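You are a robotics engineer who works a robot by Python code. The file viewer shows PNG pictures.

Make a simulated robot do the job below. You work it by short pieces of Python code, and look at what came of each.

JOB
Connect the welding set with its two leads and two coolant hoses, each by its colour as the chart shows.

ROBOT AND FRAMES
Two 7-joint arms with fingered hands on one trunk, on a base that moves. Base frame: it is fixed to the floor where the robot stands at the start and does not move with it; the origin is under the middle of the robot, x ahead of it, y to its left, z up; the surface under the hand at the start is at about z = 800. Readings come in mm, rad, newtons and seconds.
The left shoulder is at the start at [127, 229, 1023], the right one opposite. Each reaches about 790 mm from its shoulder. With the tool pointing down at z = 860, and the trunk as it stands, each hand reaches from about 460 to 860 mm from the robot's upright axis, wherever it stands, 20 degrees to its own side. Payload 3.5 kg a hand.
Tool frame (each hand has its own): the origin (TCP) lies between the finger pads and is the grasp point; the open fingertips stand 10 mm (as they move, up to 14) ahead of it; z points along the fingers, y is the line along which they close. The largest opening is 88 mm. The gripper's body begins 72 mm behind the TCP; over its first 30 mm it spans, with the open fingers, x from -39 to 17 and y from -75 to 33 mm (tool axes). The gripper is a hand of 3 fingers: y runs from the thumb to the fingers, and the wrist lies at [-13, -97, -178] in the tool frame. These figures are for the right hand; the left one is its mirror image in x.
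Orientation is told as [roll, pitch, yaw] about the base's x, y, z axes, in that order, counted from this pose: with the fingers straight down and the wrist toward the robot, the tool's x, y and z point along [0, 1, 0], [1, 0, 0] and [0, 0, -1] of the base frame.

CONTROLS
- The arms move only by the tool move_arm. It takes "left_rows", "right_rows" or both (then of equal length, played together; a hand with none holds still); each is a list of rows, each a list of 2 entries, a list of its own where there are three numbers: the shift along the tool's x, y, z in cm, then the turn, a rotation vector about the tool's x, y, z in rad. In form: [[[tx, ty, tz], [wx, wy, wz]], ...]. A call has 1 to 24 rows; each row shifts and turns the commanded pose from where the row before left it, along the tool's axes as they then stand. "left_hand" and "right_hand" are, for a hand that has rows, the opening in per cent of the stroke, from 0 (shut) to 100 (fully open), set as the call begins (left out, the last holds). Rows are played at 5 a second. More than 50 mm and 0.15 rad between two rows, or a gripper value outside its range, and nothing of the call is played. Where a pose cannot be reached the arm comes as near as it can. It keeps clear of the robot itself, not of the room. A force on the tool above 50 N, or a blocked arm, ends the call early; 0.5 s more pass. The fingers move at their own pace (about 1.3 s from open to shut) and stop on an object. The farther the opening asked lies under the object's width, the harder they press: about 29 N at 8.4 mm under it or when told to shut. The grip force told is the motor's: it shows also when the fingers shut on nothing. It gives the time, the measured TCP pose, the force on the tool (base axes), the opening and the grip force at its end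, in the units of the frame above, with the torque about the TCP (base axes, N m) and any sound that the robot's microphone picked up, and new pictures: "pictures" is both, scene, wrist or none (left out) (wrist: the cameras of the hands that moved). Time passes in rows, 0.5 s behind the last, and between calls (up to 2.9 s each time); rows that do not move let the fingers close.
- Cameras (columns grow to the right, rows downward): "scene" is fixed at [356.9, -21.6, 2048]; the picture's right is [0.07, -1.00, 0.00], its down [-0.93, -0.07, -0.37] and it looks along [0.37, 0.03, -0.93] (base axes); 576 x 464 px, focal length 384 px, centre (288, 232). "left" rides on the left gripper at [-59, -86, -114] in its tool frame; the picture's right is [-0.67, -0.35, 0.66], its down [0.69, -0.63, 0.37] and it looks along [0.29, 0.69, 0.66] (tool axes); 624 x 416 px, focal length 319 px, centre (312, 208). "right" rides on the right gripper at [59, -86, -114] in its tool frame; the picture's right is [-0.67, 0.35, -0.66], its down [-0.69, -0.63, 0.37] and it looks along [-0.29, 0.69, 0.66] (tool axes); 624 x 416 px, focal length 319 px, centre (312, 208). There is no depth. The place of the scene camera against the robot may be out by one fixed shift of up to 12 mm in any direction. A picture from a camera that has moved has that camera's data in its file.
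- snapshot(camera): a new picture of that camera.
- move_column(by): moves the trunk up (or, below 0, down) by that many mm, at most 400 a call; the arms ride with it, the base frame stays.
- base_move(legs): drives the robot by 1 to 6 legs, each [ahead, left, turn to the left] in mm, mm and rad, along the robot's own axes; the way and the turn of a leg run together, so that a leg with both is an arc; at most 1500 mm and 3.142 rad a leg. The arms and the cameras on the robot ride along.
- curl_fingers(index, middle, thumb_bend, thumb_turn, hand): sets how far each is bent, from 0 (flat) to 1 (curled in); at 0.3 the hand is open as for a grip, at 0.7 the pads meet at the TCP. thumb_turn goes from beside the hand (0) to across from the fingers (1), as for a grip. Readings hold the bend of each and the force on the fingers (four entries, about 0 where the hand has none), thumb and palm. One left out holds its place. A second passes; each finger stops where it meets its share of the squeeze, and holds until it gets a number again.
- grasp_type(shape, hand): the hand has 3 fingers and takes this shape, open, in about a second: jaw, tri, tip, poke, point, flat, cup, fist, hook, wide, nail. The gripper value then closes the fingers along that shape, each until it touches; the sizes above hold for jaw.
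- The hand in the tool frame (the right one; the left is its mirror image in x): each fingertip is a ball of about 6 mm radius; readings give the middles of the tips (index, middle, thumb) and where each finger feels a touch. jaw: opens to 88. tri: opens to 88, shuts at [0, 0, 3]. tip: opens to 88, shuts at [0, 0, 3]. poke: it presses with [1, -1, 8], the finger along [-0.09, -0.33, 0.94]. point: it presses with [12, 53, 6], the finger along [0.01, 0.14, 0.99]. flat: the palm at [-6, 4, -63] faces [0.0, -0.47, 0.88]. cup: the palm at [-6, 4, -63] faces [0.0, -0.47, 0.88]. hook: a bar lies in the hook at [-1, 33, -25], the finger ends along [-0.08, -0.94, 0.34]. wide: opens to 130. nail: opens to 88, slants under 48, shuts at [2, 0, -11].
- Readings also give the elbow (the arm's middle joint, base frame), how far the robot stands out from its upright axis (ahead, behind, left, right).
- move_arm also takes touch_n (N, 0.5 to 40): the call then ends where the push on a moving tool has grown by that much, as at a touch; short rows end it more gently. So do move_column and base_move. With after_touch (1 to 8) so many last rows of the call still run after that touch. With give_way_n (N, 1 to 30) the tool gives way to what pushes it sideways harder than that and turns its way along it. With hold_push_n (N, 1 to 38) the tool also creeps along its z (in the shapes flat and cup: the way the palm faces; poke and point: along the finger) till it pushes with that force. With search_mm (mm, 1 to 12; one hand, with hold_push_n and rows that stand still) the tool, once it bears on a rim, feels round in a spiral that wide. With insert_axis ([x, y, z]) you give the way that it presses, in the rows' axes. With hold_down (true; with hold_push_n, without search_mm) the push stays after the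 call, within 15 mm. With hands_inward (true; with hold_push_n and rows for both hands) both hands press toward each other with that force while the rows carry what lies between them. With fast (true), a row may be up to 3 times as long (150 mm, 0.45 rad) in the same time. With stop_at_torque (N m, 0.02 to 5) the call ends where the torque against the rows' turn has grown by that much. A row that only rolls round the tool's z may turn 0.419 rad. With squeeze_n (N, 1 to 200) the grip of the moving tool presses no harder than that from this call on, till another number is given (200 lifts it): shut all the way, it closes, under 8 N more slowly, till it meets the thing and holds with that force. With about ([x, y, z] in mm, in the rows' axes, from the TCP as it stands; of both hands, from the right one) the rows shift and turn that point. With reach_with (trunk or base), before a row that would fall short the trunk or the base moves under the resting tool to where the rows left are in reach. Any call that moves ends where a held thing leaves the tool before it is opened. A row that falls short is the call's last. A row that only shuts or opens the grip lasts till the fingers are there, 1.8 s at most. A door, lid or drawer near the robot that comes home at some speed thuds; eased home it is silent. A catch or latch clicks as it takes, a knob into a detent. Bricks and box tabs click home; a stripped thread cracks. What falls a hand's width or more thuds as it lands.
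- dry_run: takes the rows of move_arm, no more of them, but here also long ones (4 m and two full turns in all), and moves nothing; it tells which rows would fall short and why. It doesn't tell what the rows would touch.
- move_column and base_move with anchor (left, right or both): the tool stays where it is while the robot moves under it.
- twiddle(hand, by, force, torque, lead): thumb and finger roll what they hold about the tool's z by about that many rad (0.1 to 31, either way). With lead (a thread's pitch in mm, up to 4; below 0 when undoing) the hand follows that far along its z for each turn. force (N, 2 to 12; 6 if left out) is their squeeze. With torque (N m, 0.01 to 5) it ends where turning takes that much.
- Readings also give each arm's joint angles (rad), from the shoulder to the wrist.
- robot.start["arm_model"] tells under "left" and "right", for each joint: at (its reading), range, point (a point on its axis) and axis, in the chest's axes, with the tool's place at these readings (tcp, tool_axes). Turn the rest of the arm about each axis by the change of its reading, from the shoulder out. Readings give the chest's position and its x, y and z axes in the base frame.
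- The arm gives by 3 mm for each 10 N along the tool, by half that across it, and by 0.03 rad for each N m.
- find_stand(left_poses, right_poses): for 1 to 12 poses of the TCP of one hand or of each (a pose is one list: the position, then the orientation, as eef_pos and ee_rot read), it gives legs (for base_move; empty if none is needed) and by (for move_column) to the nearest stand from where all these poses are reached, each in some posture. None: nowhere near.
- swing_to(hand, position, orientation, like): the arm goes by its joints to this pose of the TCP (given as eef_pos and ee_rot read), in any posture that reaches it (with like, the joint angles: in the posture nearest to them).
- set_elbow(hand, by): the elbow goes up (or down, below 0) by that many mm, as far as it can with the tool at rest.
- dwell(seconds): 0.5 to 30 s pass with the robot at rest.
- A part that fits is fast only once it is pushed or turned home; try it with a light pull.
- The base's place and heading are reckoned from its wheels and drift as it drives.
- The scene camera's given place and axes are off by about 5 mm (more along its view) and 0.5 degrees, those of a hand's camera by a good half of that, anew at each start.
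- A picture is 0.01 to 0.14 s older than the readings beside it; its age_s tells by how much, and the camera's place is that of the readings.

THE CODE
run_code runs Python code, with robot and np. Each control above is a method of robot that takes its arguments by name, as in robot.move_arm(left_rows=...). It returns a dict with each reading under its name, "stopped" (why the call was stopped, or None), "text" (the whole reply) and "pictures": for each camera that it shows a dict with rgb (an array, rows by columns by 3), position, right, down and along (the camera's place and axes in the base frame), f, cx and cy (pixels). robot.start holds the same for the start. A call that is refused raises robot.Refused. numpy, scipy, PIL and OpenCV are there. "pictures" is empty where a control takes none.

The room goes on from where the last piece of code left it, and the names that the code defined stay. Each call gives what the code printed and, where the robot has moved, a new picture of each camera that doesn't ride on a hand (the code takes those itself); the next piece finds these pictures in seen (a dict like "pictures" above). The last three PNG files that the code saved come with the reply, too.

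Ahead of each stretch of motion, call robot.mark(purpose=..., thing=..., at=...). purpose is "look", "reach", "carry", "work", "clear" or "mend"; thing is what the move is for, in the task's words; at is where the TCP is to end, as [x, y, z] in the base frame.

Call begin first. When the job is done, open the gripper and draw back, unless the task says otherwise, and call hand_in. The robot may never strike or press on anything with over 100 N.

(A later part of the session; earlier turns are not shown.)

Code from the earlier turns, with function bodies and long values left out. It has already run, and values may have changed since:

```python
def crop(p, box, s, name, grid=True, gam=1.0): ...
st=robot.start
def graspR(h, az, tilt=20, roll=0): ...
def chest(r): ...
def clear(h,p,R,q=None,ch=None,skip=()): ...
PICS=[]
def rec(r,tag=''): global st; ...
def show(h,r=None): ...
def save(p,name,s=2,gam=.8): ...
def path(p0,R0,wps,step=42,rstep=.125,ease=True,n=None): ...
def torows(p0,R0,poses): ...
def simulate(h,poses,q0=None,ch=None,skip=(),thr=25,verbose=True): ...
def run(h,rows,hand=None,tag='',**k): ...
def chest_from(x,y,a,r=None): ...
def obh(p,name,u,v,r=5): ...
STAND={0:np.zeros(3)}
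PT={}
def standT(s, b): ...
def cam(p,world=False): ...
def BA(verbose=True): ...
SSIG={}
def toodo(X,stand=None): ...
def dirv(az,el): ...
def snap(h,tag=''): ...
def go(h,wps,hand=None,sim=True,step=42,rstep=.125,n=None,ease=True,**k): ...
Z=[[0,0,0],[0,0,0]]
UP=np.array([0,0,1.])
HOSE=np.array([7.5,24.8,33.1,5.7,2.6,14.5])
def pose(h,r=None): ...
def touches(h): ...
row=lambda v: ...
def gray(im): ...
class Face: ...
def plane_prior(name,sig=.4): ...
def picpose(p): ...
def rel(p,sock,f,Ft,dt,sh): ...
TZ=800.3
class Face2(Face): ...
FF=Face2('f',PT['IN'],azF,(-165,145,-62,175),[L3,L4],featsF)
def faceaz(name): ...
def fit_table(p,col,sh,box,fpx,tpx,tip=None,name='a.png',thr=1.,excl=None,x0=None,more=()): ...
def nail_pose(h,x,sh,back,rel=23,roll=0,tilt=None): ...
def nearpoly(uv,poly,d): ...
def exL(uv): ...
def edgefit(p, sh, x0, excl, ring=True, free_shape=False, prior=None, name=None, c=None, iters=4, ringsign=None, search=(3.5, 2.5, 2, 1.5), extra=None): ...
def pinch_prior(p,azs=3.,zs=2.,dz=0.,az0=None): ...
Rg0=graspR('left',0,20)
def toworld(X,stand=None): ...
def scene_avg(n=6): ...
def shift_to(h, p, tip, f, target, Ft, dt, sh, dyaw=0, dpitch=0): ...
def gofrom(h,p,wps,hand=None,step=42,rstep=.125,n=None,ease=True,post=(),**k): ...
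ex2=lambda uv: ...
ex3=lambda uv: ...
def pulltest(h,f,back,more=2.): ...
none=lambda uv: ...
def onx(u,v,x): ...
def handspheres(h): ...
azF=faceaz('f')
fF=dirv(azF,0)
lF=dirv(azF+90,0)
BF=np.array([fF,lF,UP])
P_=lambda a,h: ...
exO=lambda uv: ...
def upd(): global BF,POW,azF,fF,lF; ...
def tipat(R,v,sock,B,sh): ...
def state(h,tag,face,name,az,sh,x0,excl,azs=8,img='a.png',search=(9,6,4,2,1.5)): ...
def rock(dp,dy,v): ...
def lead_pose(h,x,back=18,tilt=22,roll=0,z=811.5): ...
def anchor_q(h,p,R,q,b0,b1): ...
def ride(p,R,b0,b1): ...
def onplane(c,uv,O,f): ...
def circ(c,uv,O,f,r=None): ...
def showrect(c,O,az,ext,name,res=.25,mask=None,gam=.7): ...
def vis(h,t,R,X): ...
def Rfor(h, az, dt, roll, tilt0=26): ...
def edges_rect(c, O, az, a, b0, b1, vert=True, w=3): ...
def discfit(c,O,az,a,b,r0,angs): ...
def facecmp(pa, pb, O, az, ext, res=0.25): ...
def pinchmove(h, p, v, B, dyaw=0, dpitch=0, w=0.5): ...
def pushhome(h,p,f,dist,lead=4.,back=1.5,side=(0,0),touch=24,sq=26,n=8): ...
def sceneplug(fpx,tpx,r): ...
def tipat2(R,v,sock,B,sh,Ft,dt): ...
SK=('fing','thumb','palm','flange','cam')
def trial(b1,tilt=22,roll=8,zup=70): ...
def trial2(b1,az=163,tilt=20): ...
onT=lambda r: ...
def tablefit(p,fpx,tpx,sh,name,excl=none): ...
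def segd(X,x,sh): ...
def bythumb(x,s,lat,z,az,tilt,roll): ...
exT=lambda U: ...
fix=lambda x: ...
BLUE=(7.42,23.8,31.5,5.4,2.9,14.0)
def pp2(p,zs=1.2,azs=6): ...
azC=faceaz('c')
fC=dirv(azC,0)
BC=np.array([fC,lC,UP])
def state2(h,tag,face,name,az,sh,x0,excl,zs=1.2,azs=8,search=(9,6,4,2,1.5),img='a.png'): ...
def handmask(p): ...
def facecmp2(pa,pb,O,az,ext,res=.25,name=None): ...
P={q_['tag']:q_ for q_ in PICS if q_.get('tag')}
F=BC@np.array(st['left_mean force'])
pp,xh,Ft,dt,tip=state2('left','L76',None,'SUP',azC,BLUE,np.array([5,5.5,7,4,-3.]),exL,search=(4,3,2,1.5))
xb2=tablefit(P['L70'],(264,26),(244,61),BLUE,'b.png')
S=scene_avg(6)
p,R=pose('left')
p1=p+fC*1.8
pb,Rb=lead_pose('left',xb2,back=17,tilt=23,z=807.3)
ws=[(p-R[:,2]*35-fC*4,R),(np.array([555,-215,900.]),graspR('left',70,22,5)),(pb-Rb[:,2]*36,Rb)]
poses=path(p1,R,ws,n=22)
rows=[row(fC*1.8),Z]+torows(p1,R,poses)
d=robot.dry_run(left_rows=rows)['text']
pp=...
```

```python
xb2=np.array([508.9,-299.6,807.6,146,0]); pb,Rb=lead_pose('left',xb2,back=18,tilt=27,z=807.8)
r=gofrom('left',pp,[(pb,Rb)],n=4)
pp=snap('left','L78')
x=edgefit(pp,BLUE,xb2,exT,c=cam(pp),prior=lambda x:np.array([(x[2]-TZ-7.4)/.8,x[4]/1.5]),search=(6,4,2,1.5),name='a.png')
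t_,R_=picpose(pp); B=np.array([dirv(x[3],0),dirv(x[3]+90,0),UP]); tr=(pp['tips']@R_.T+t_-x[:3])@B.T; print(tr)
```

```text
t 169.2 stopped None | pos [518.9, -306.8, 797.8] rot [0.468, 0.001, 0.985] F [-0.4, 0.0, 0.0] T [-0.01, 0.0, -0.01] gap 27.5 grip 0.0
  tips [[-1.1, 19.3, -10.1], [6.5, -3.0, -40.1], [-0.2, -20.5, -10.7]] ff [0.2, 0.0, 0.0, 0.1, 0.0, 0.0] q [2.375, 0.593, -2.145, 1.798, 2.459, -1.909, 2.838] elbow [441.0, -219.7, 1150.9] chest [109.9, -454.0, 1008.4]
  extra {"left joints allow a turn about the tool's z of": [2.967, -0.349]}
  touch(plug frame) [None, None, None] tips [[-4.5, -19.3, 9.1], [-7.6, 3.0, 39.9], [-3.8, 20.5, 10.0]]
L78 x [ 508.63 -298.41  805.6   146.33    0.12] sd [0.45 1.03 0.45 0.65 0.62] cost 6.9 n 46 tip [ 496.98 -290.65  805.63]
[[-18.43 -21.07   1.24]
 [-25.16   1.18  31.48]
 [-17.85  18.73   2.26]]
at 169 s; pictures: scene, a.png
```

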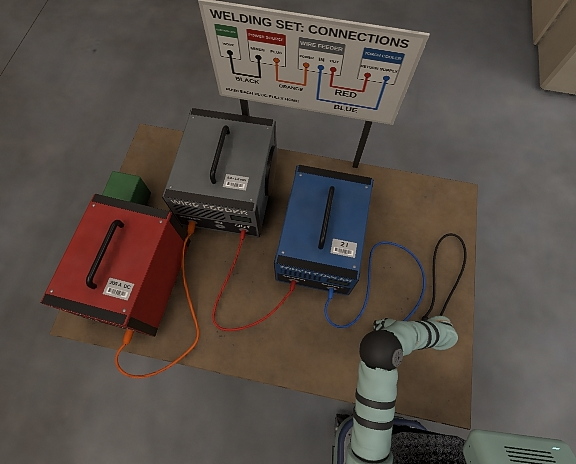

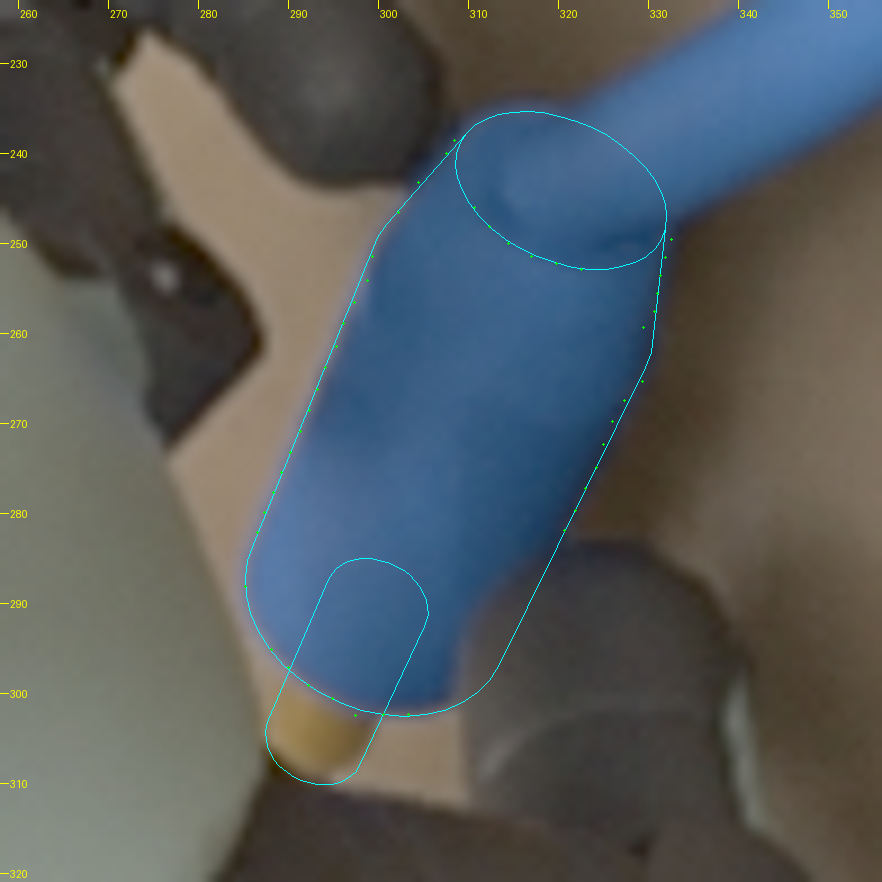

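```python
r=run('left',[Z]*6,hand=0,squeeze_n=18,hold_push_n=2.5); touches('left')
pp=snap('left','L79')
xh=edgefit(pp,BLUE,np.array([11,3,7,0,-7.]),exL,prior=pp2(pp),search=(7,5,3,2,1.5),name='a.png'); Ft,dt=Rg0.T@xh[:3],Rg0.T@dirv(*xh[3:])
upd(); IN=toodo(PT['IN']); b0=np.array(st['robot x, y, heading'])*[1,1,180/np.pi]; p,R=pose('left'); q=np.array(st['left_joint angles']); ch=chest(st)
def trial3(b1,roll=30,C=(470,-190,895.),azc=100):
    print('STAND',b1,roll); c=chest_from(*b1)
    C1=(np.array(C),graspR('left',azc,25,5)); ws=[(p+[-5,15,40],graspR('left',138,27,0)),C1]
    qa=simulate('left',path(p,R,ws),q,ch,thr=40,skip=SK); pa,Ra=ride(*C1,b0,b1); print('  ride',pa)
    Ri=graspR('left',azF-2,25,roll); pi_=tipat(Ri,(-25,0,0),IN,BF,BLUE)
    ws2=[(np.array([660,205,890.]),graspR('left',35,24,roll*.6)),(pi_,Ri)]
    qb=simulate('left',path(pa,Ra,ws2+[(pi_+fF*43,Ri)]),qa,c,thr=50)
    return ws,ws2
for b1 in [(90,-200,0),(90,-140,0),(70,-260,0)]:
    for roll in (25,35): trial3(b1,roll)
```

```text
t 172.3 stopped None | pos [519.3, -305.0, 798.4] rot [0.466, 0.001, 0.984] F [0.4, -0.3, 2.0] T [-0.03, -0.03, 0.01] gap 10.3 grip 12.9
  tips [[-3.3, 9.3, -10.8], [7.0, -2.2, -48.9], [-2.0, -13.5, -12.8]] ff [10.4, 0.0, 0.0, 0.1, 8.9, 0.0] q [2.377, 0.593, -2.147, 1.801, 2.456, -1.904, 2.84] elbow [440.0, -219.0, 1151.2] chest [109.9, -453.0, 1008.0]
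  extra {'left_mean force': [-0.14, -0.25, 2.87], 'left_touch': [[-4.1, 7.4, -9.7], None, [-1.5, -9.0, -11.8]], 'right_mean force': [0.33, 0.08, 0.05], "left joints allow a turn about the tool's z of": [2.967, -0.349]}
  touch(plug frame) [[-7.2, -7.4, 7.7], None, [-5.4, 9.0, 10.6]] tips [[-6.8, -9.3, 9.0], [-10.1, 2.2, 48.3], [-6.3, 13.5, 11.3]]
L79 x [11.15  1.91  7.02  1.48 -5.54] sd [0.76 0.58 0.48 0.72 0.64] cost 8.9 n 46 tip [25.08  2.27  5.67]
STAND (90, -200, 0) 25
sim n 8 err 0.0 dq 0.22 q [ 2.66  1.37 -2.18  2.48  1.89 -1.79  2.09] elbow [ 316.  -22. 1195.] {}
  ride [523.66  63.07 895.  ]
sim n 18 err 0.1 dq 0.41 q [ 1.82  0.89 -1.67  0.2   2.83 -1.64 -1.78] elbow [ 500.  154. 1026.] {'fing': (4, 'grey'), 'thumb': (8, 'grey'), 'palm': (12, 'grey'), 'flange': (13, 'grey'), 'cam': (38, 'red'), 'wrist': (21, 'grey'), 'fore': (26, 'grey')}
STAND (90, -200, 0) 35
sim n 8 err 0.0 dq 0.22 q [ 2.66  1.37 -2.18  2.48  1.89 -1.79  2.09] elbow [ 316.  -22. 1195.] {}
  ride [523.66  63.07 895.  ]
sim n 19 err 0.0 dq 0.27 q [ 1.92  1.06 -1.84  0.66  2.6  -1.33 -1.69] elbow [ 476.  192. 1059.] {'fing': (4, 'grey'), 'thumb': (8, 'grey'), 'palm': (13, 'grey'), 'flange': (14, 'grey'), 'wrist': (22, 'grey'), 'fore': (27, 'grey')}
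STAND (90, -140, 0) 25
sim n 8 err 0.0 dq 0.22 q [ 2.66  1.37 -2.18  2.48  1.89 -1.79  2.09] elbow [ 316.  -22. 1195.] {}
  ride [523.66 123.07 895.  ]
sim n 18 err 0.0 dq 0.26 q [ 1.91  1.05 -1.77  0.73  2.69 -1.34 -1.6 ] elbow [ 477.  250. 1060.] {'fing': (4, 'grey'), 'thumb': (8, 'grey'), 'palm': (12, 'grey'), 'flange': (13, 'grey'), 'cam': (38, 'red'), 'wrist': (21, 'grey'), 'fore': (26, 'grey')}
STAND (90, -140, 0) 35
sim n 8 err 0.0 dq 0.22 q [ 2.66  1.37 -2.18  2.48  1.89 -1.79  2.09] elbow [ 316.  -22. 1195.] {}
  ride [523.66 123.07 895.  ]
sim n 19 err 0.0 dq 0.23 q [ 1.95  1.07 -1.79  0.88  2.43 -1.26 -1.48] elbow [ 474.  252. 1070.] {'fing': (4, 'grey'), 'thumb': (8, 'grey'), 'palm': (13, 'grey'), 'flange': (14, 'grey'), 'wrist': (22, 'grey'), 'fore': (27, 'grey')}
STAND (70, -260, 0) 25
sim n 8 err 0.0 dq 0.22 q [ 2.66  1.37 -2.18  2.48  1.89 -1.79  2.09] elbow [ 316.  -22. 1195.] {}
  ride [503.66   3.07 895.  ]
sim n 18 err 270.2 dq 0.59 q [ 1.76  1.07 -1.52  0.57  2.73 -1.63 -1.84] elbow [ 454.  142. 1029.] {'fing': (4, 'grey'), 'thumb': (8, 'grey'), 'palm': (12, 'grey'), 'flange': (13, 'grey'), 'cam': (38, 'red'), 'wrist': (21, 'grey'), 'fore': (16, 'grey')}
STAND (70, -260, 0) 35
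sim n 8 err 0.0 dq 0.22 q [ 2.66  1.37 -2.18  2.48  1.89 -1.79  2.09] elbow [ 316.  -22. 1195.] {}
  ride [503.66   3.07 895.  ]
sim n 19 err 411.1 dq 0.54 q [ 1.69  0.57 -1.72  0.06  2.83 -1.89 -2.03] elbow [497.  16. 957.] {'fing': (4, 'grey'), 'thumb': (8, 'grey'), 'palm': (13, 'grey'), 'flange': (14, 'grey'), 'wrist': (22, 'grey'), 'fore': (-21, 'blue')}
at 172 s; pictures: scene, a.png
```

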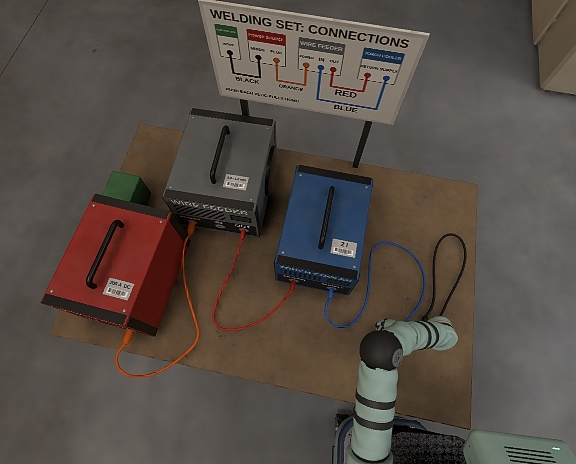

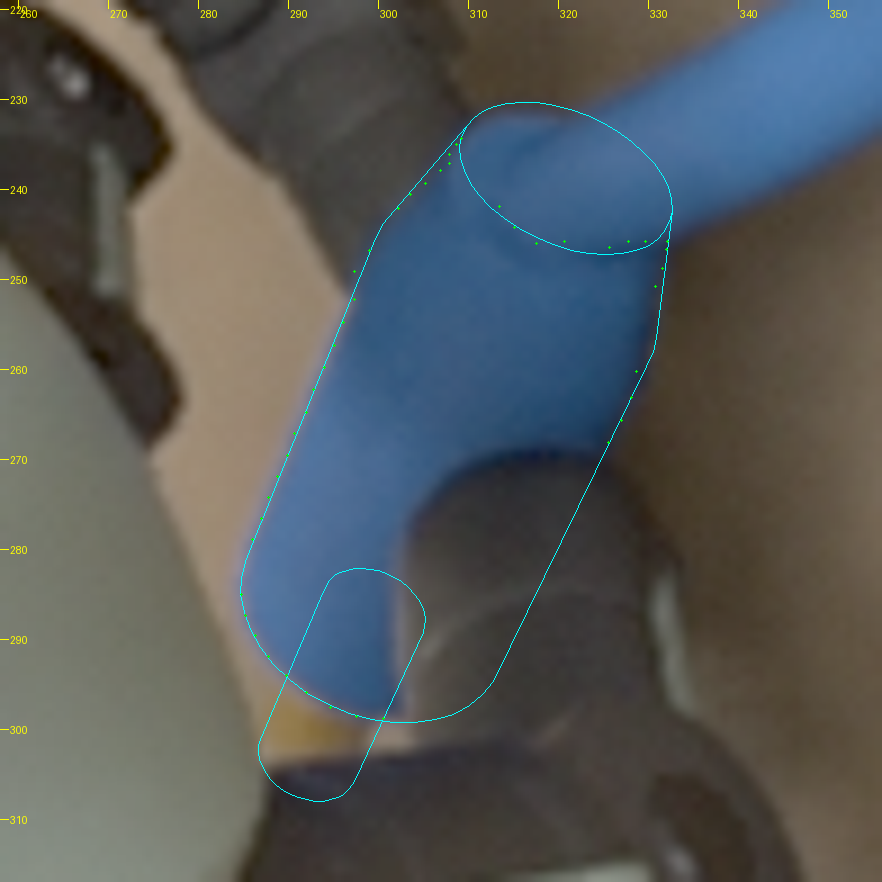

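```python
b1=(95,-130,0); ws,ws2=trial3(b1,30,C=(490,-195,895.),azc=100)
robot.mark(purpose='carry',thing='blue hose plug to feeder IN',at=ws2[-1][0].tolist())
r=go('left',ws); touches('left')
if not r['stopped'] and 3<st['left_finger_gap']:
    r=rec(robot.base_move(legs=[[58,324,0]])); show('left'); print(st['robot x, y, heading'])
    CUR=6; STAND[6]=STAND[5].copy(); SSIG[6]=[5,5,8]
pp=snap('left','L80'); save(pp,'b.png')
xh=edgefit(pp,BLUE,xh,exL,prior=pp2(pp),search=(9,6,4,2,1.5),name='a.png')
```

```text
STAND (95, -130, 0) 30
sim n 8 err 0.0 dq 0.14 q [ 2.43  1.38 -1.92  2.41  1.94 -1.93  2.1 ] elbow [ 335.  -15. 1164.] {}
  ride [548.66 128.05 895.  ]
sim n 19 err 0.0 dq 0.23 q [ 1.86  1.1  -1.58  0.89  2.39 -1.34 -1.44] elbow [ 475.  272. 1056.] {'fing': (4, 'grey'), 'thumb': (8, 'grey'), 'palm': (13, 'grey'), 'flange': (14, 'grey'), 'cam': (47, 'red'), 'wrist': (22, 'grey'), 'upper': (42, 'red'), 'fore': (24, 'red')}
sim n 8 err 0.0 dq 0.14 q [ 2.43  1.38 -1.92  2.41  1.94 -1.93  2.1 ] elbow [ 335.  -15. 1164.] {}
t 174.8 stopped None | pos [491.6, -193.3, 894.4] rot [0.434, 0.09, 0.174] F [0.4, -0.2, -0.3] T [0.02, 0.01, 0.0] gap 8.7 grip 8.2
  tips [[-3.2, 8.6, -10.6], [7.1, -2.0, -49.7], [-1.9, -13.3, -12.3]] ff [8.0, 0.0, 0.0, 0.0, 7.9, 0.0] q [2.438, 1.389, -1.929, 2.419, 1.937, -1.925, 2.093] elbow [330.2, -12.6, 1166.9] chest [109.8, -452.1, 1008.0]
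  extra {'left_touch': [[-2.6, 4.3, -11.4], None, [-2.1, -8.5, -11.2]], "left joints allow a turn about the tool's z of": [1.92, -1.047]}
  at [ 491.95 -193.83  894.74] err [ 1.95  1.17 -0.26] [-0.09  0.11 -0.02]
  touch(plug frame) [[-6.3, -4.3, 9.8], None, [-5.8, 8.5, 9.8]] tips [[-6.6, -8.6, 8.9], [-10.3, 2.0, 49.1], [-6.0, 13.3, 10.9]]
t 177.4 stopped None | pos [546.1, 141.4, 894.7] rot [0.436, 0.09, 0.182] F [0.0, -0.5, -0.5] T [-0.02, 0.0, -0.02] gap 8.7 grip 8.1
  tips [[-3.2, 8.6, -10.6], [7.1, -2.0, -49.7], [-0.6, -13.7, -12.1]] ff [7.8, 0.0, 0.1, 0.1, 8.1, 0.1] q [2.436, 1.388, -1.927, 2.417, 1.936, -1.925, 2.094] elbow [384.6, 321.0, 1166.4] chest [166.1, -121.1, 1009.0]
  extra {'left_touch': [[-2.0, 4.5, -11.1], None, [-0.9, -8.4, -12.4]]}
[94.0, -123.5, 0.014]
L80 x [12.28  1.08 13.31 -4.4  15.23] sd [0.51 0.48 0.5  0.87 1.09] cost 3.0 n 40 tip [25.75  0.04 16.99]
at 178 s; pictures: scene, b.png, a.png
```

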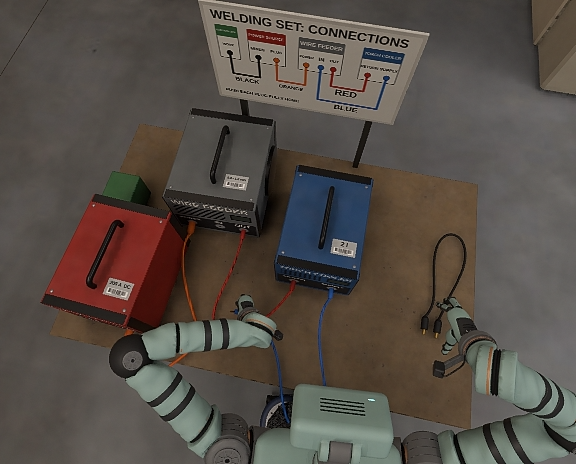

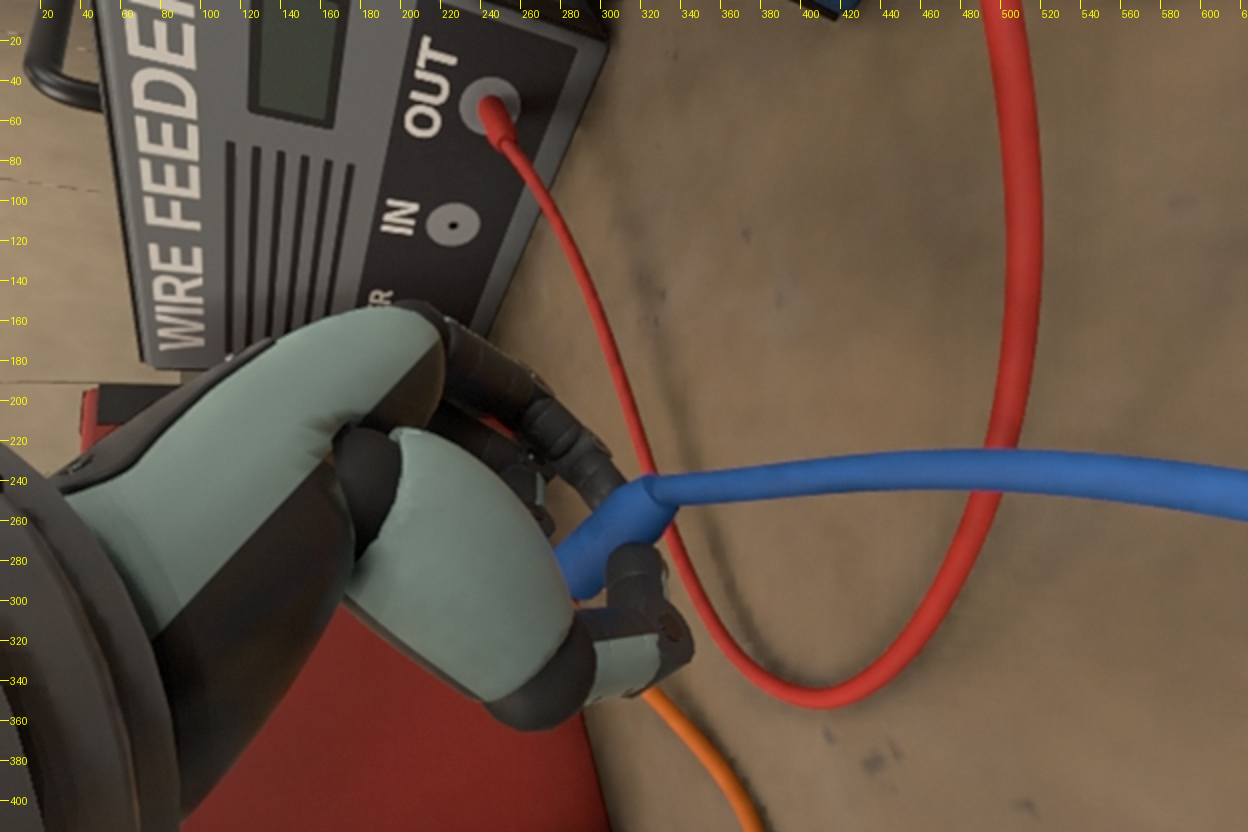

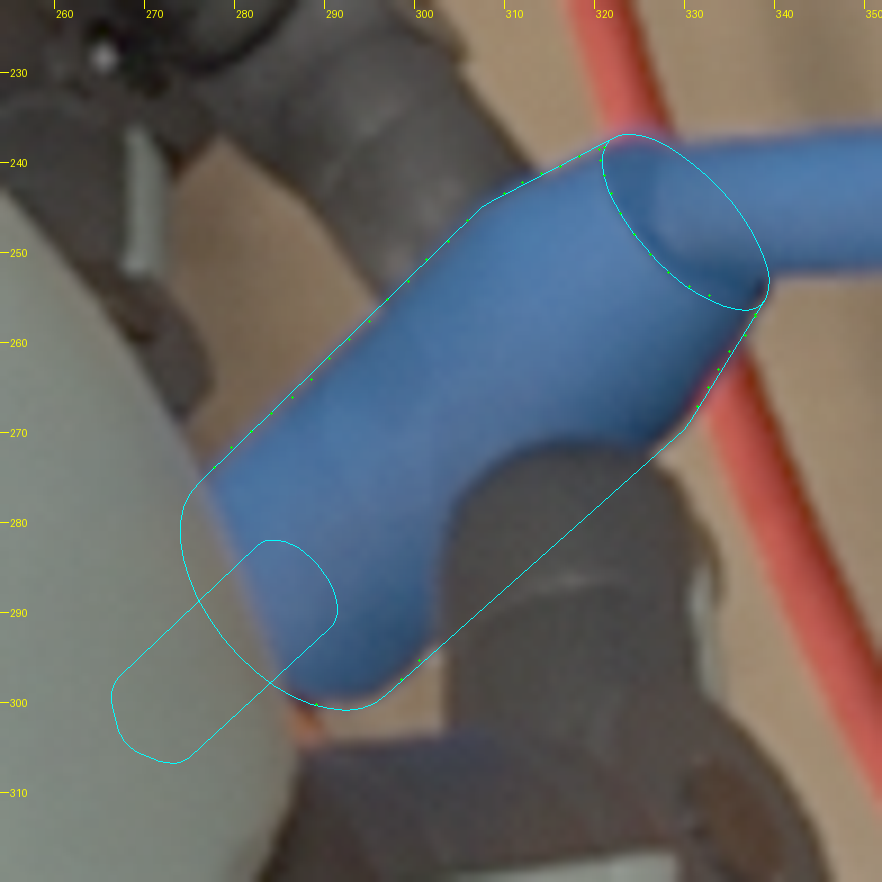

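```python
print(obh(pp,'IN',226.3,112.5,3.5),FF.add(pp,sr=16)); BA(); upd(); IN=toodo(PT['IN']); print(IN,azF)
Ft,dt=Rg0.T@xh[:3],Rg0.T@dirv(*xh[3:])
Ri=graspR('left',azF-1,21,28); d=BF@(Ri@dt); print(np.degrees([np.arctan2(d[1],d[0]),np.arcsin(d[2])]))
pi_=tipat(Ri,(-42,-22,3),IN,BF,BLUE); print(pi_,vis('left',pi_,Ri,IN))
ws2=[(np.array([660,200,888.]),graspR('left',40,23,17)),(pi_,Ri)]
r=go('left',ws2,hand=0,squeeze_n=18); touches('left')
pp,xh,Ft,dt,tip=state2('left','L81',FF,'IN',azF,BLUE,xh,exL); save(pp,'b.png')
```

```text
(226.65, 112.89) 9
cost 55.8 rms 0.14 CAL {'left': array([-2.36, -1.25, -0.89,  0.39, -0.08, -0.83]), 'right': array([-1.93,  0.2 , -0.63, -3.34,  4.09, -2.5 ]), 'scene': array([  2.32,   2.13, -15.63,  -1.58,   0.5 ,  -3.81])} STAND {0: array([0., 0., 0.]), 1: array([ 0.03,  0.28, -0.94]), 2: array([-1.25,  0.48, -2.09]), 3: array([-2.14,  0.21,  0.39]), 4: array([-1.56, -0.64, -1.91]), 5: array([ 0.48,  0.97, -1.39]), 6: array([-0.4 , -0.71, -6.36])}
big []
[829.66 246.21 854.21] -4.746785309299142
[-12.6   12.23]
[761.48 238.42 841.79] [276. 378.]
sim n 17 err 0.0 dq 0.23 q [ 1.86  1.28 -1.58  1.28  2.31 -1.3  -1.18] elbow [ 434.  323. 1070.] {'fore': (24, 'red')}
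t 184.5 stopped None | pos [760.6, 235.8, 841.5] rot [0.367, 0.488, -1.665] F [-0.6, -0.2, -0.6] T [0.0, -0.03, 0.02] gap 8.8 grip 8.3
  tips [[-2.7, 8.1, -11.4], [7.1, -2.0, -49.7], [-4.1, -13.1, -12.9]] ff [8.0, 0.0, 0.0, 0.1, 7.7, 0.0] q [1.871, 1.309, -1.539, 1.319, 2.293, -1.33, -1.136] elbow [428.1, 326.4, 1068.5] chest [168.8, -120.4, 1001.2]
  extra {'left_touch': [[-2.9, 6.4, -10.4], None, [-4.5, -10.5, -10.9]], "left joints allow a turn about the tool's z of": [3.142, -0.873]}
  at [761.24 235.48 841.4 ] err [-0.24 -2.94 -0.39] [-0.11 -0.08  0.25]
  touch(plug frame) [[-6.3, -6.4, 8.8], None, [-8.0, 10.5, 8.7]] tips [[-6.4, -8.1, 9.8], [-10.3, 2.0, 49.1], [-8.3, 13.1, 10.7]]
L81 x [10.15  4.42 12.18  6.22 14.93] sd [0.43 0.52 0.48 1.2  1.19] cost 3.4 n 41 tip [23.6   5.89 15.79]
   L81 tip rel socket (in,left,up) [-43.53 -19.35   4.28] front [-56.89 -18.67   0.16] yaw,pitch [-2.94 17.13]
   feats 0 F(in,left,up) [-0.58 -0.25 -0.6 ]
at 185 s; pictures: scene, a.png, b.png
```

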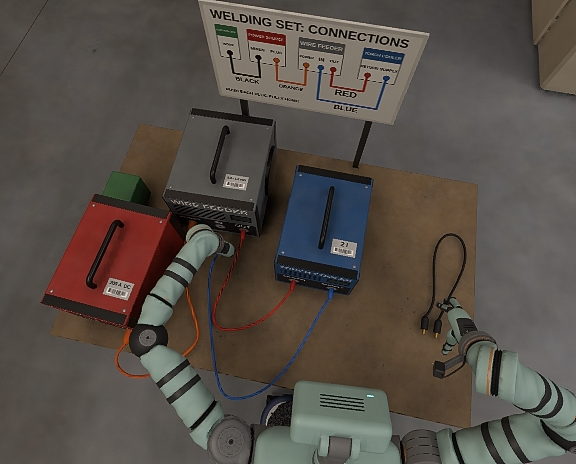

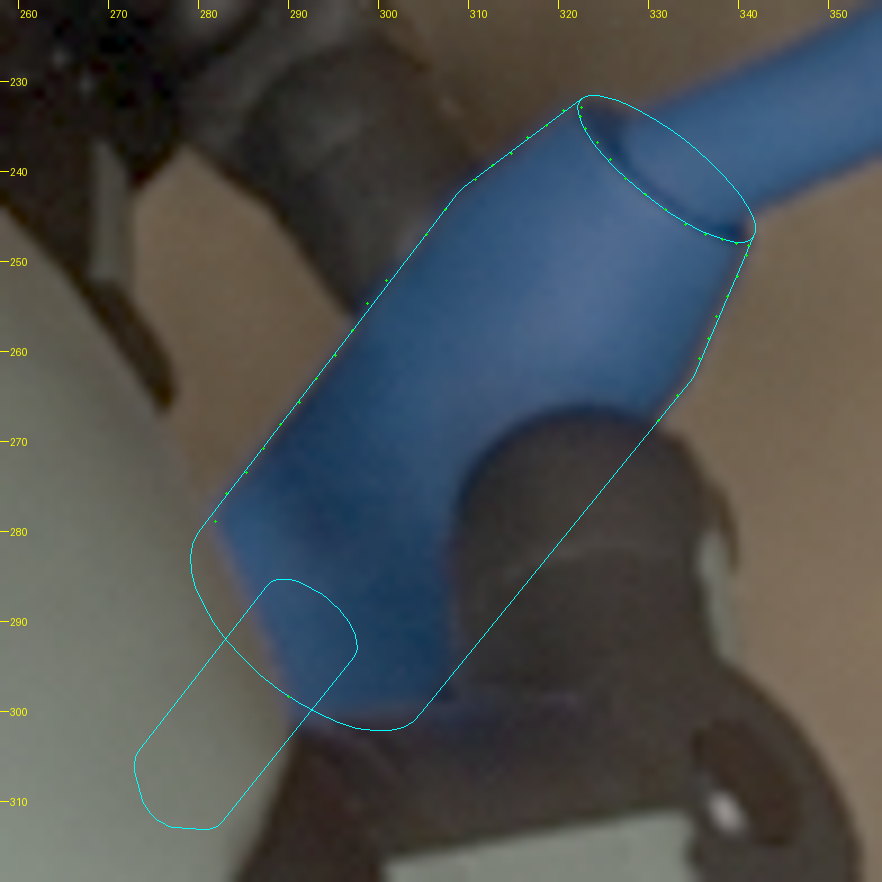

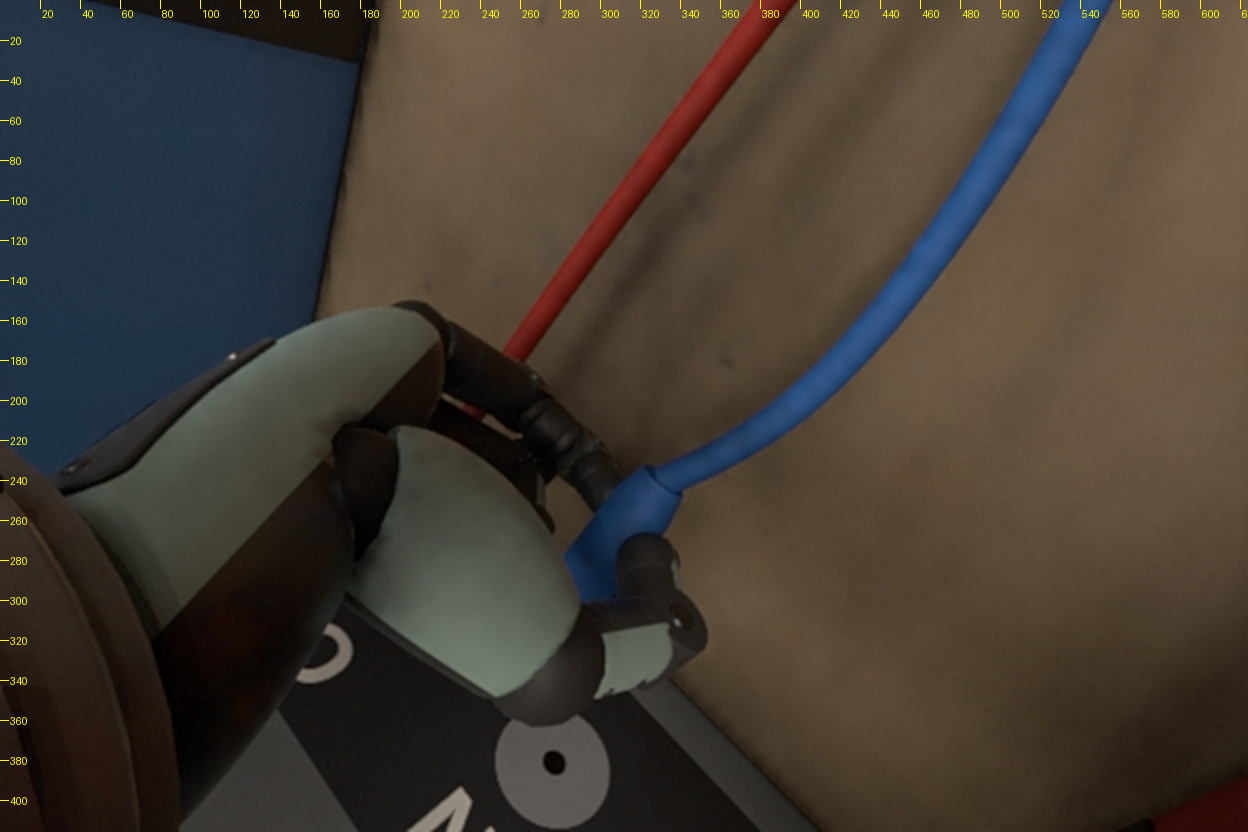

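```python
print(obh(pp,'IN',277,381.5,8)); BA(False); upd(); IN=toodo(PT['IN']); tip=rel(pp,IN,fF,Ft,dt,BLUE)
p2,R2=shift_to('left',pp,tip,fF,[-6,0,-1.6],Ft,dt,BLUE,3,-6); print(clear('left',p2+fF*11,R2))
r=gofrom('left',pp,[(p2,R2)],n=5)
pp,xh,Ft,dt,tip=state2('left','L82',FF,'IN',azF,BLUE,xh,exL); save(pp,'b.png')
P={q_['tag']:q_ for q_ in PICS if q_.get('tag')}
print(facecmp2(P['L80'],pp,PT['IN'],azF,(-45,25,15,52),name='c.png'))
```

```text
(277.2, 381.33)
   L81 tip rel socket (in,left,up) [-43.44 -18.08   3.81] front [-56.8  -17.42  -0.31] yaw,pitch [-2.83 17.12]
{'fing': (13, 'grey'), 'thumb': (20, 'grey'), 'palm': (11, 'grey'), 'flange': (5, 'grey'), 'cam': (52, 'red'), 'wrist': (6, 'grey')}
t 189.2 stopped None | pos [796.6, 251.5, 839.8] rot [0.248, 0.485, -1.671] F [0.5, 0.1, -0.5] T [0.02, 0.02, 0.04] gap 8.5 grip 8.1
  tips [[-2.7, 8.1, -11.4], [7.1, -1.5, -49.2], [-2.0, -13.9, -11.2]] ff [8.1, 0.0, 0.0, 0.0, 8.0, 0.0] q [1.906, 1.089, -1.587, 0.874, 2.48, -1.55, -1.213] elbow [473.5, 276.5, 1052.4] chest [169.2, -121.5, 998.0]
  extra {'left_touch': [[-4.1, 4.4, -10.6], None, [-2.3, -10.0, -11.1]], "left joints allow a turn about the tool's z of": [0.349, -1.047]}
  touch(plug frame) [[-7.5, -4.4, 8.6], None, [-6.0, 10.0, 9.6]] tips [[-6.4, -8.1, 9.8], [-10.2, 1.5, 48.7], [-5.7, 13.9, 9.8]]
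L82 x [11.64  4.94 12.11  6.28 12.46] sd [0.45 0.97 0.9  2.09 1.9 ] cost 2.9 n 39 tip [25.23  6.43 15.13]
   L82 tip rel socket (in,left,up) [-5.48  1.69 -1.16] front [-19.31   1.36  -3.3 ] yaw,pitch [1.37 8.8 ]
   feats 1 F(in,left,up) [ 0.49  0.14 -0.5 ]
(array([-0.12,  0.04]), 11807, np.float64(13.6))
at 189 s; pictures: scene, a.png, b.png, c.png
```

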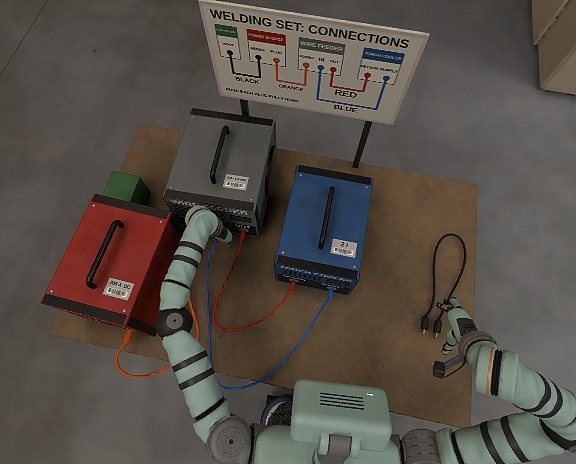

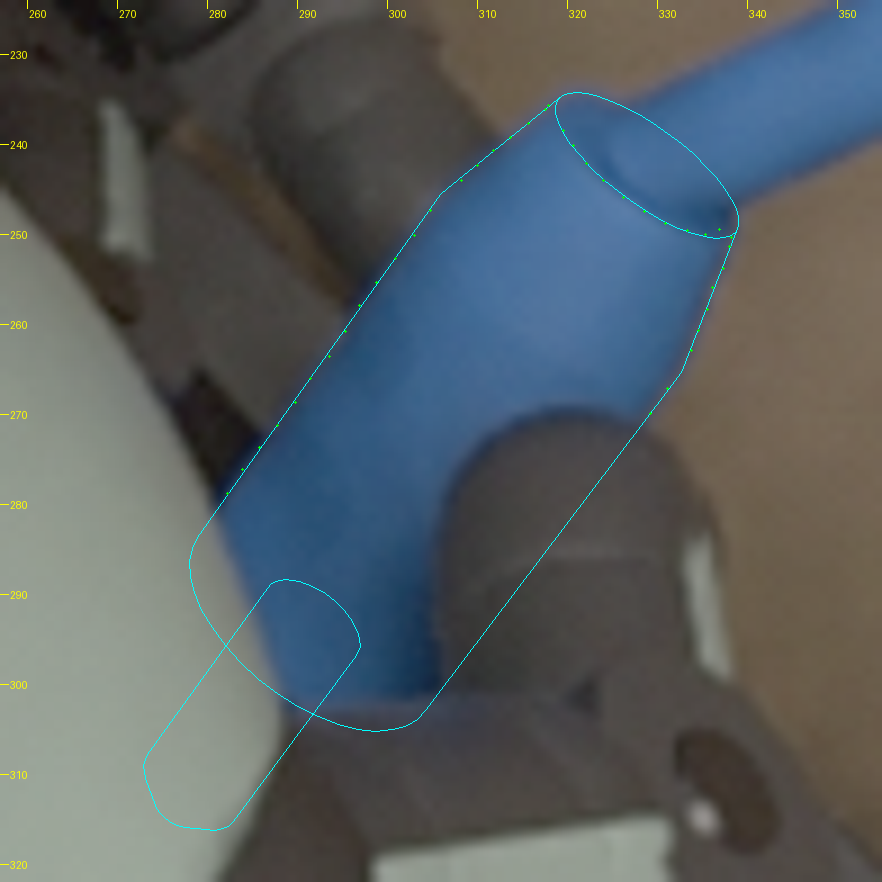

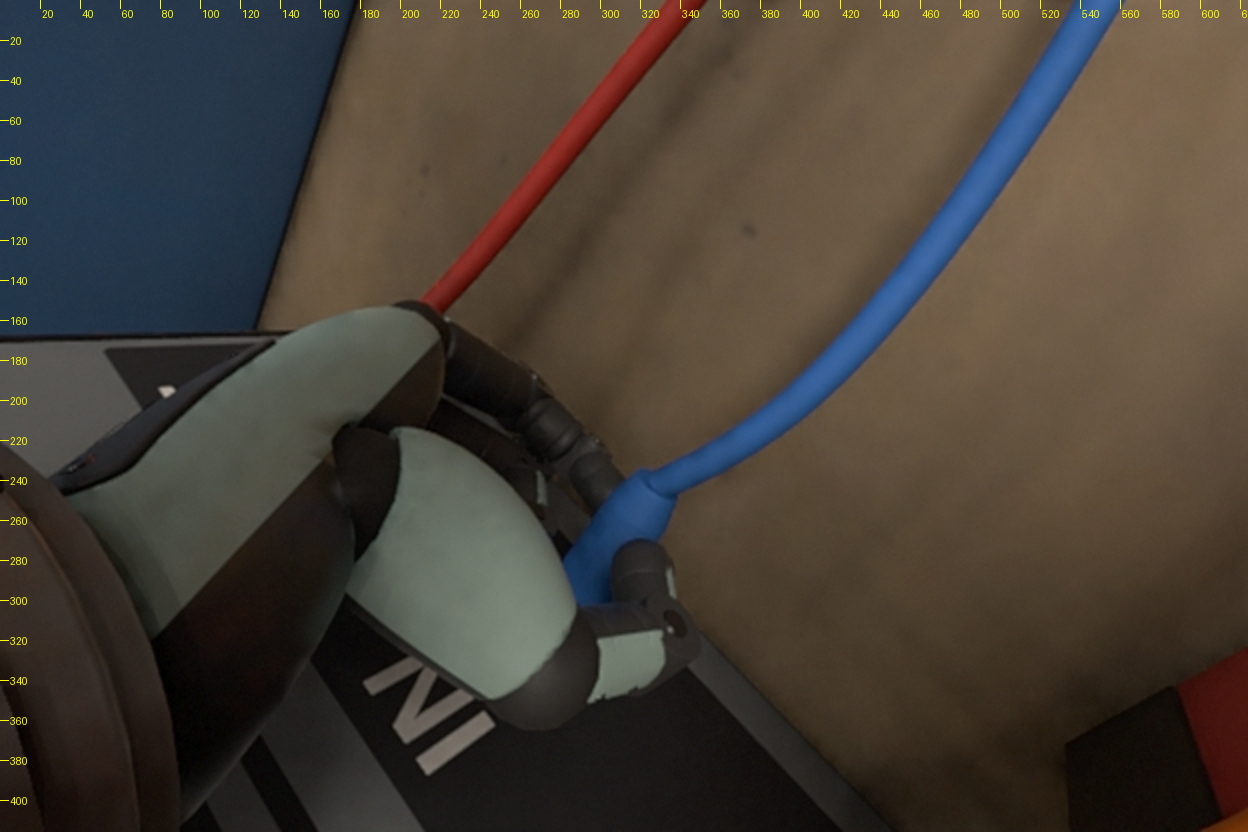

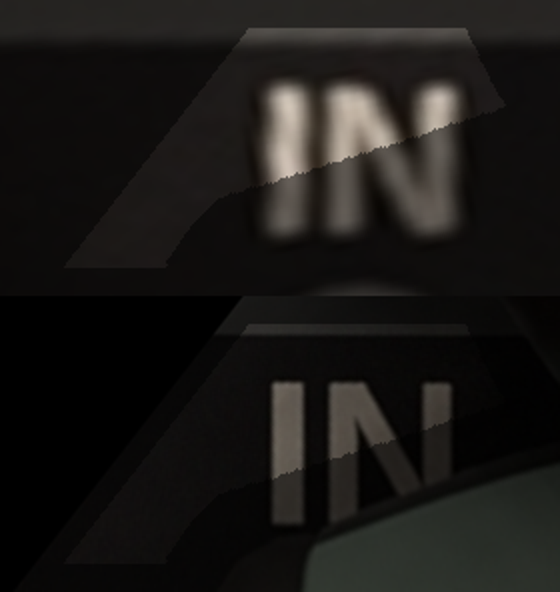

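```python
def snapavg(h,tag,n=6):
    p=snap(h,tag); ims=[p['rgb']]+[robot.snapshot(camera=h)['pictures'][h]['rgb'] for _ in range(n-1)]; p['rgb']=np.mean(ims,0).round().astype(np.uint8); return p
pa=dict(pp); pa['rgb']=snapavg('left','L82b',8)['rgb']
def est(p,sh,x0,excl,pr,sock,f):
    x=edgefit(p,sh,x0,excl,prior=pr,search=(3,2,1.5)); return rel(p,sock,f,Rg0.T@x[:3],Rg0.T@dirv(*x[3:]),sh)
exF=lambda U:exL(U)|(U[:,1]>280)
SUPo=toodo(PT['SUP'],5)
print('--- now'); est(pa,BLUE,xh,exL,pp2(pa),IN,fF); est(pa,HOSE,xh,exL,pinch_prior(pa,azs=8),IN,fF)
for tg,x0 in (('L74',[7,5.5,8.4,2.1,4.7]),('L76',[6.8,7,7.8,6,-1.2]),('L73',[6.8,5.5,10.1,2,11.7])):
    print('---',tg); p_=P[tg]; Rr,tt=standT(STAND[5],p_['base']); so=Rr.T@(PT['SUP']-tt)
    est(p_,BLUE,x0,exF,pp2(p_),so,fC); est(p_,HOSE,x0,exF,pinch_prior(p_,azs=8),so,fC)
```

```text
--- now
L82 x [12.2   3.88 13.35  2.52 14.16] sd [0.47 0.97 0.96 1.96 1.92] cost 1.7 n 37 tip [25.76  4.48 16.78]
   L82 tip rel socket (in,left,up) [-4.27 -0.49 -0.7 ] front [-18.1    0.16  -2.78] yaw,pitch [-2.69  8.54]
L82 x [ 9.89 10.4  19.73 25.88 33.16] sd [1.6  1.71 1.45 5.83 3.62] cost 6.6 n 30 tip [20.81 15.7  27.66]
   L82 tip rel socket (in,left,up) [-8.02  4.2  14.55] front [-19.71   2.88   6.07] yaw,pitch [ 6.45 35.77]
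--- L74
L74 x [6.78 5.11 8.21 1.41 4.35] sd [0.54 0.83 0.76 1.68 1.59] cost 3.3 n 42 tip [20.73  5.46  9.27]
   L74 tip rel socket (in,left,up) [ 3.17 -0.71  1.08] front [-10.83  -0.57   0.95] yaw,pitch [-0.56  0.55]
L74 x [8.85 5.44 8.33 3.16 5.45] sd [0.6  1.07 0.97 2.08 1.9 ] cost 3.8 n 42 tip [23.26  6.24  9.71]
   L74 tip rel socket (in,left,up) [ 5.74 -0.09  1.49] front [-8.75 -0.32  0.99] yaw,pitch [0.91 1.99]
--- L76
L76 x [ 6.4   6.11  7.07  4.15 -2.73] sd [0.75 1.2  0.92 2.25 1.7 ] cost 5.9 n 41 tip [20.35  7.12  6.4 ]
   L76 tip rel socket (in,left,up) [12.52  1.11  0.08] front [-1.48  1.02  0.23] yaw,pitch [ 0.38 -0.62]
L76 x [ 8.83  6.83  7.23  7.13 -0.6 ] sd [0.75 1.34 1.01 2.65 2.02] cost 5.0 n 36 tip [23.21  8.63  7.08]
   L76 tip rel socket (in,left,up) [15.46  2.22  1.12] front [0.99 1.5  0.6 ] yaw,pitch [2.85 2.08]
--- L73
L73 x [ 6.65  5.29  9.9   1.59 11.38] sd [0.52 0.69 0.62 1.24 1.2 ] cost 2.6 n 43 tip [20.37  5.67 12.67]
   L73 tip rel socket (in,left,up) [1.93 1.91 0.87] front [-11.94   2.33  -0.98] yaw,pitch [-1.72  7.59]
L73 x [ 8.82  5.31 10.13  3.29 12.86] sd [0.55 1.04 1.06 2.15 2.18] cost 4.4 n 42 tip [22.94  6.12 13.36]
   L73 tip rel socket (in,left,up) [4.55 2.17 1.46] front [-9.76  2.27 -0.9 ] yaw,pitch [-0.4   9.39]
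at 193 s; pictures: none, as the robot has not moved
```

```python
pn=snapavg('left','L83',4); pn['e']=np.zeros(6)
x=edgefit(pn,BLUE,np.array([12.2,3.9,13.3,2.5,14.2]),exL,prior=pp2(pn),search=(3,2,1.5),name='a.png'); Ft,dt=Rg0.T@x[:3],Rg0.T@dirv(*x[3:])
print(facecmp2(pp,pn,PT['IN'],azF,(-45,25,15,52)))
tip=rel(pp,IN,fF,Ft,dt,BLUE); xh=x
print(st['left_fingertips'], robot.snapshot(camera='left')['text'][:200])
```

```text
L83 x [12.16  4.49 13.01  4.47 14.09] sd [0.47 1.   0.96 2.06 1.94] cost 2.2 n 38 tip [25.7   5.55 16.42]
(array([ 0.75, -0.36]), 11039, np.float64(1.8))
   L82 tip rel socket (in,left,up) [-4.35  0.62 -0.52] front [-18.16   0.85  -2.8 ] yaw,pitch [-0.98  9.39]
[[-2.7, 8.1, -11.4], [7.1, -1.5, -49.2], [-2.0, -13.9, -11.2]] taken
at 197 s; pictures: a.png
```

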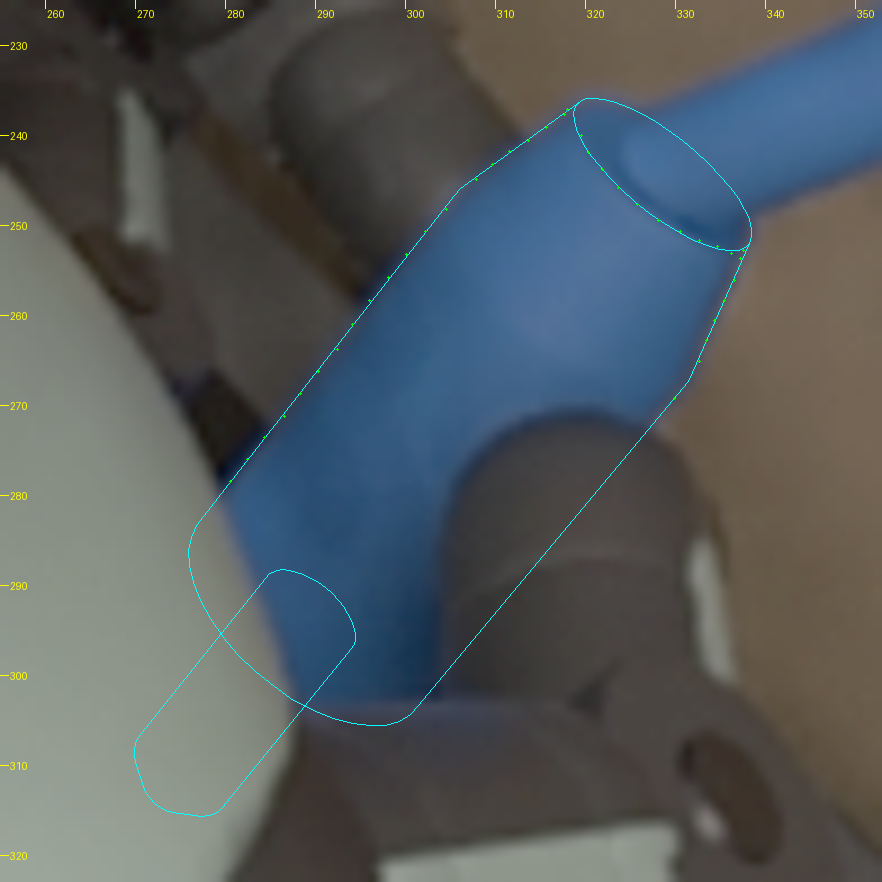

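```python
robot.mark(purpose='work',thing='blue hose plug into feeder IN',at=(picpose(pp)[0]+fF*19+UP*6).tolist())
p,R=pose('left'); d=fF*np.cos(.15)+UP*np.sin(.15)
rows=[row(UP*.6+lF*.2+d*1.5)]+[row(d*1.7)]*5
r=run('left',rows,touch_n=3.5); touches('left')
pp,xh,Ft,dt,tip=state2('left','L84',FF,'IN',azF,BLUE,xh,exL,search=(5,3,2,1.5))
print(facecmp2(P['L82'],pp,PT['IN'],azF,(-45,25,15,52)))
```

```text
t 199.3 stopped stopped in row 6 (left hand): the force on the tool changed by as much as was asked; the commanded pose now lies on the row's line, as far along as the tool got | pos [805.4, 251.2, 840.3] rot [0.25, 0.489, -1.67] F [-0.8, -1.2, -0.5] T [0.0, -0.01, 0.01] gap 8.5 grip 13.6
  tips [[-2.7, 8.1, -11.4], [7.1, -1.5, -49.2], [-1.9, -13.1, -12.4]] ff [12.4, 0.0, 0.1, 0.0, 11.4, 0.0] q [1.904, 1.044, -1.573, 0.787, 2.491, -1.581, -1.236] elbow [485.3, 265.9, 1051.6] chest [169.0, -121.5, 998.0]
  extra {'left_touch': [[-2.7, 5.5, -11.1], None, [-2.2, -9.4, -11.3]], "left joints allow a turn about the tool's z of": [0.175, -1.047], 'stopped in row 6 (left hand)': "the force on the tool changed by as much as was asked; the commanded pose now lies on the row's line, as far along as the tool got"}
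  touch(plug frame) [[-6.3, -5.5, 9.5], None, [-5.9, 9.4, 9.9]] tips [[-6.4, -8.1, 9.8], [-10.2, 1.5, 48.7], [-6.0, 13.1, 11.0]]
L84 x [11.52  3.43 13.21  2.12 14.32] sd [0.51 1.02 1.01 1.98 1.94] cost 2.4 n 38 tip [25.07  3.93 16.67]
   L84 tip rel socket (in,left,up) [ 2.9  -0.9   0.76] front [-10.92  -0.13  -1.34] yaw,pitch [-3.19  8.63]
   feats 1 F(in,left,up) [-0.7  -1.26 -0.5 ]
(array([ 0.44, -0.17]), 5662, np.float64(1.2))
at 199 s; pictures: scene, a.png
```

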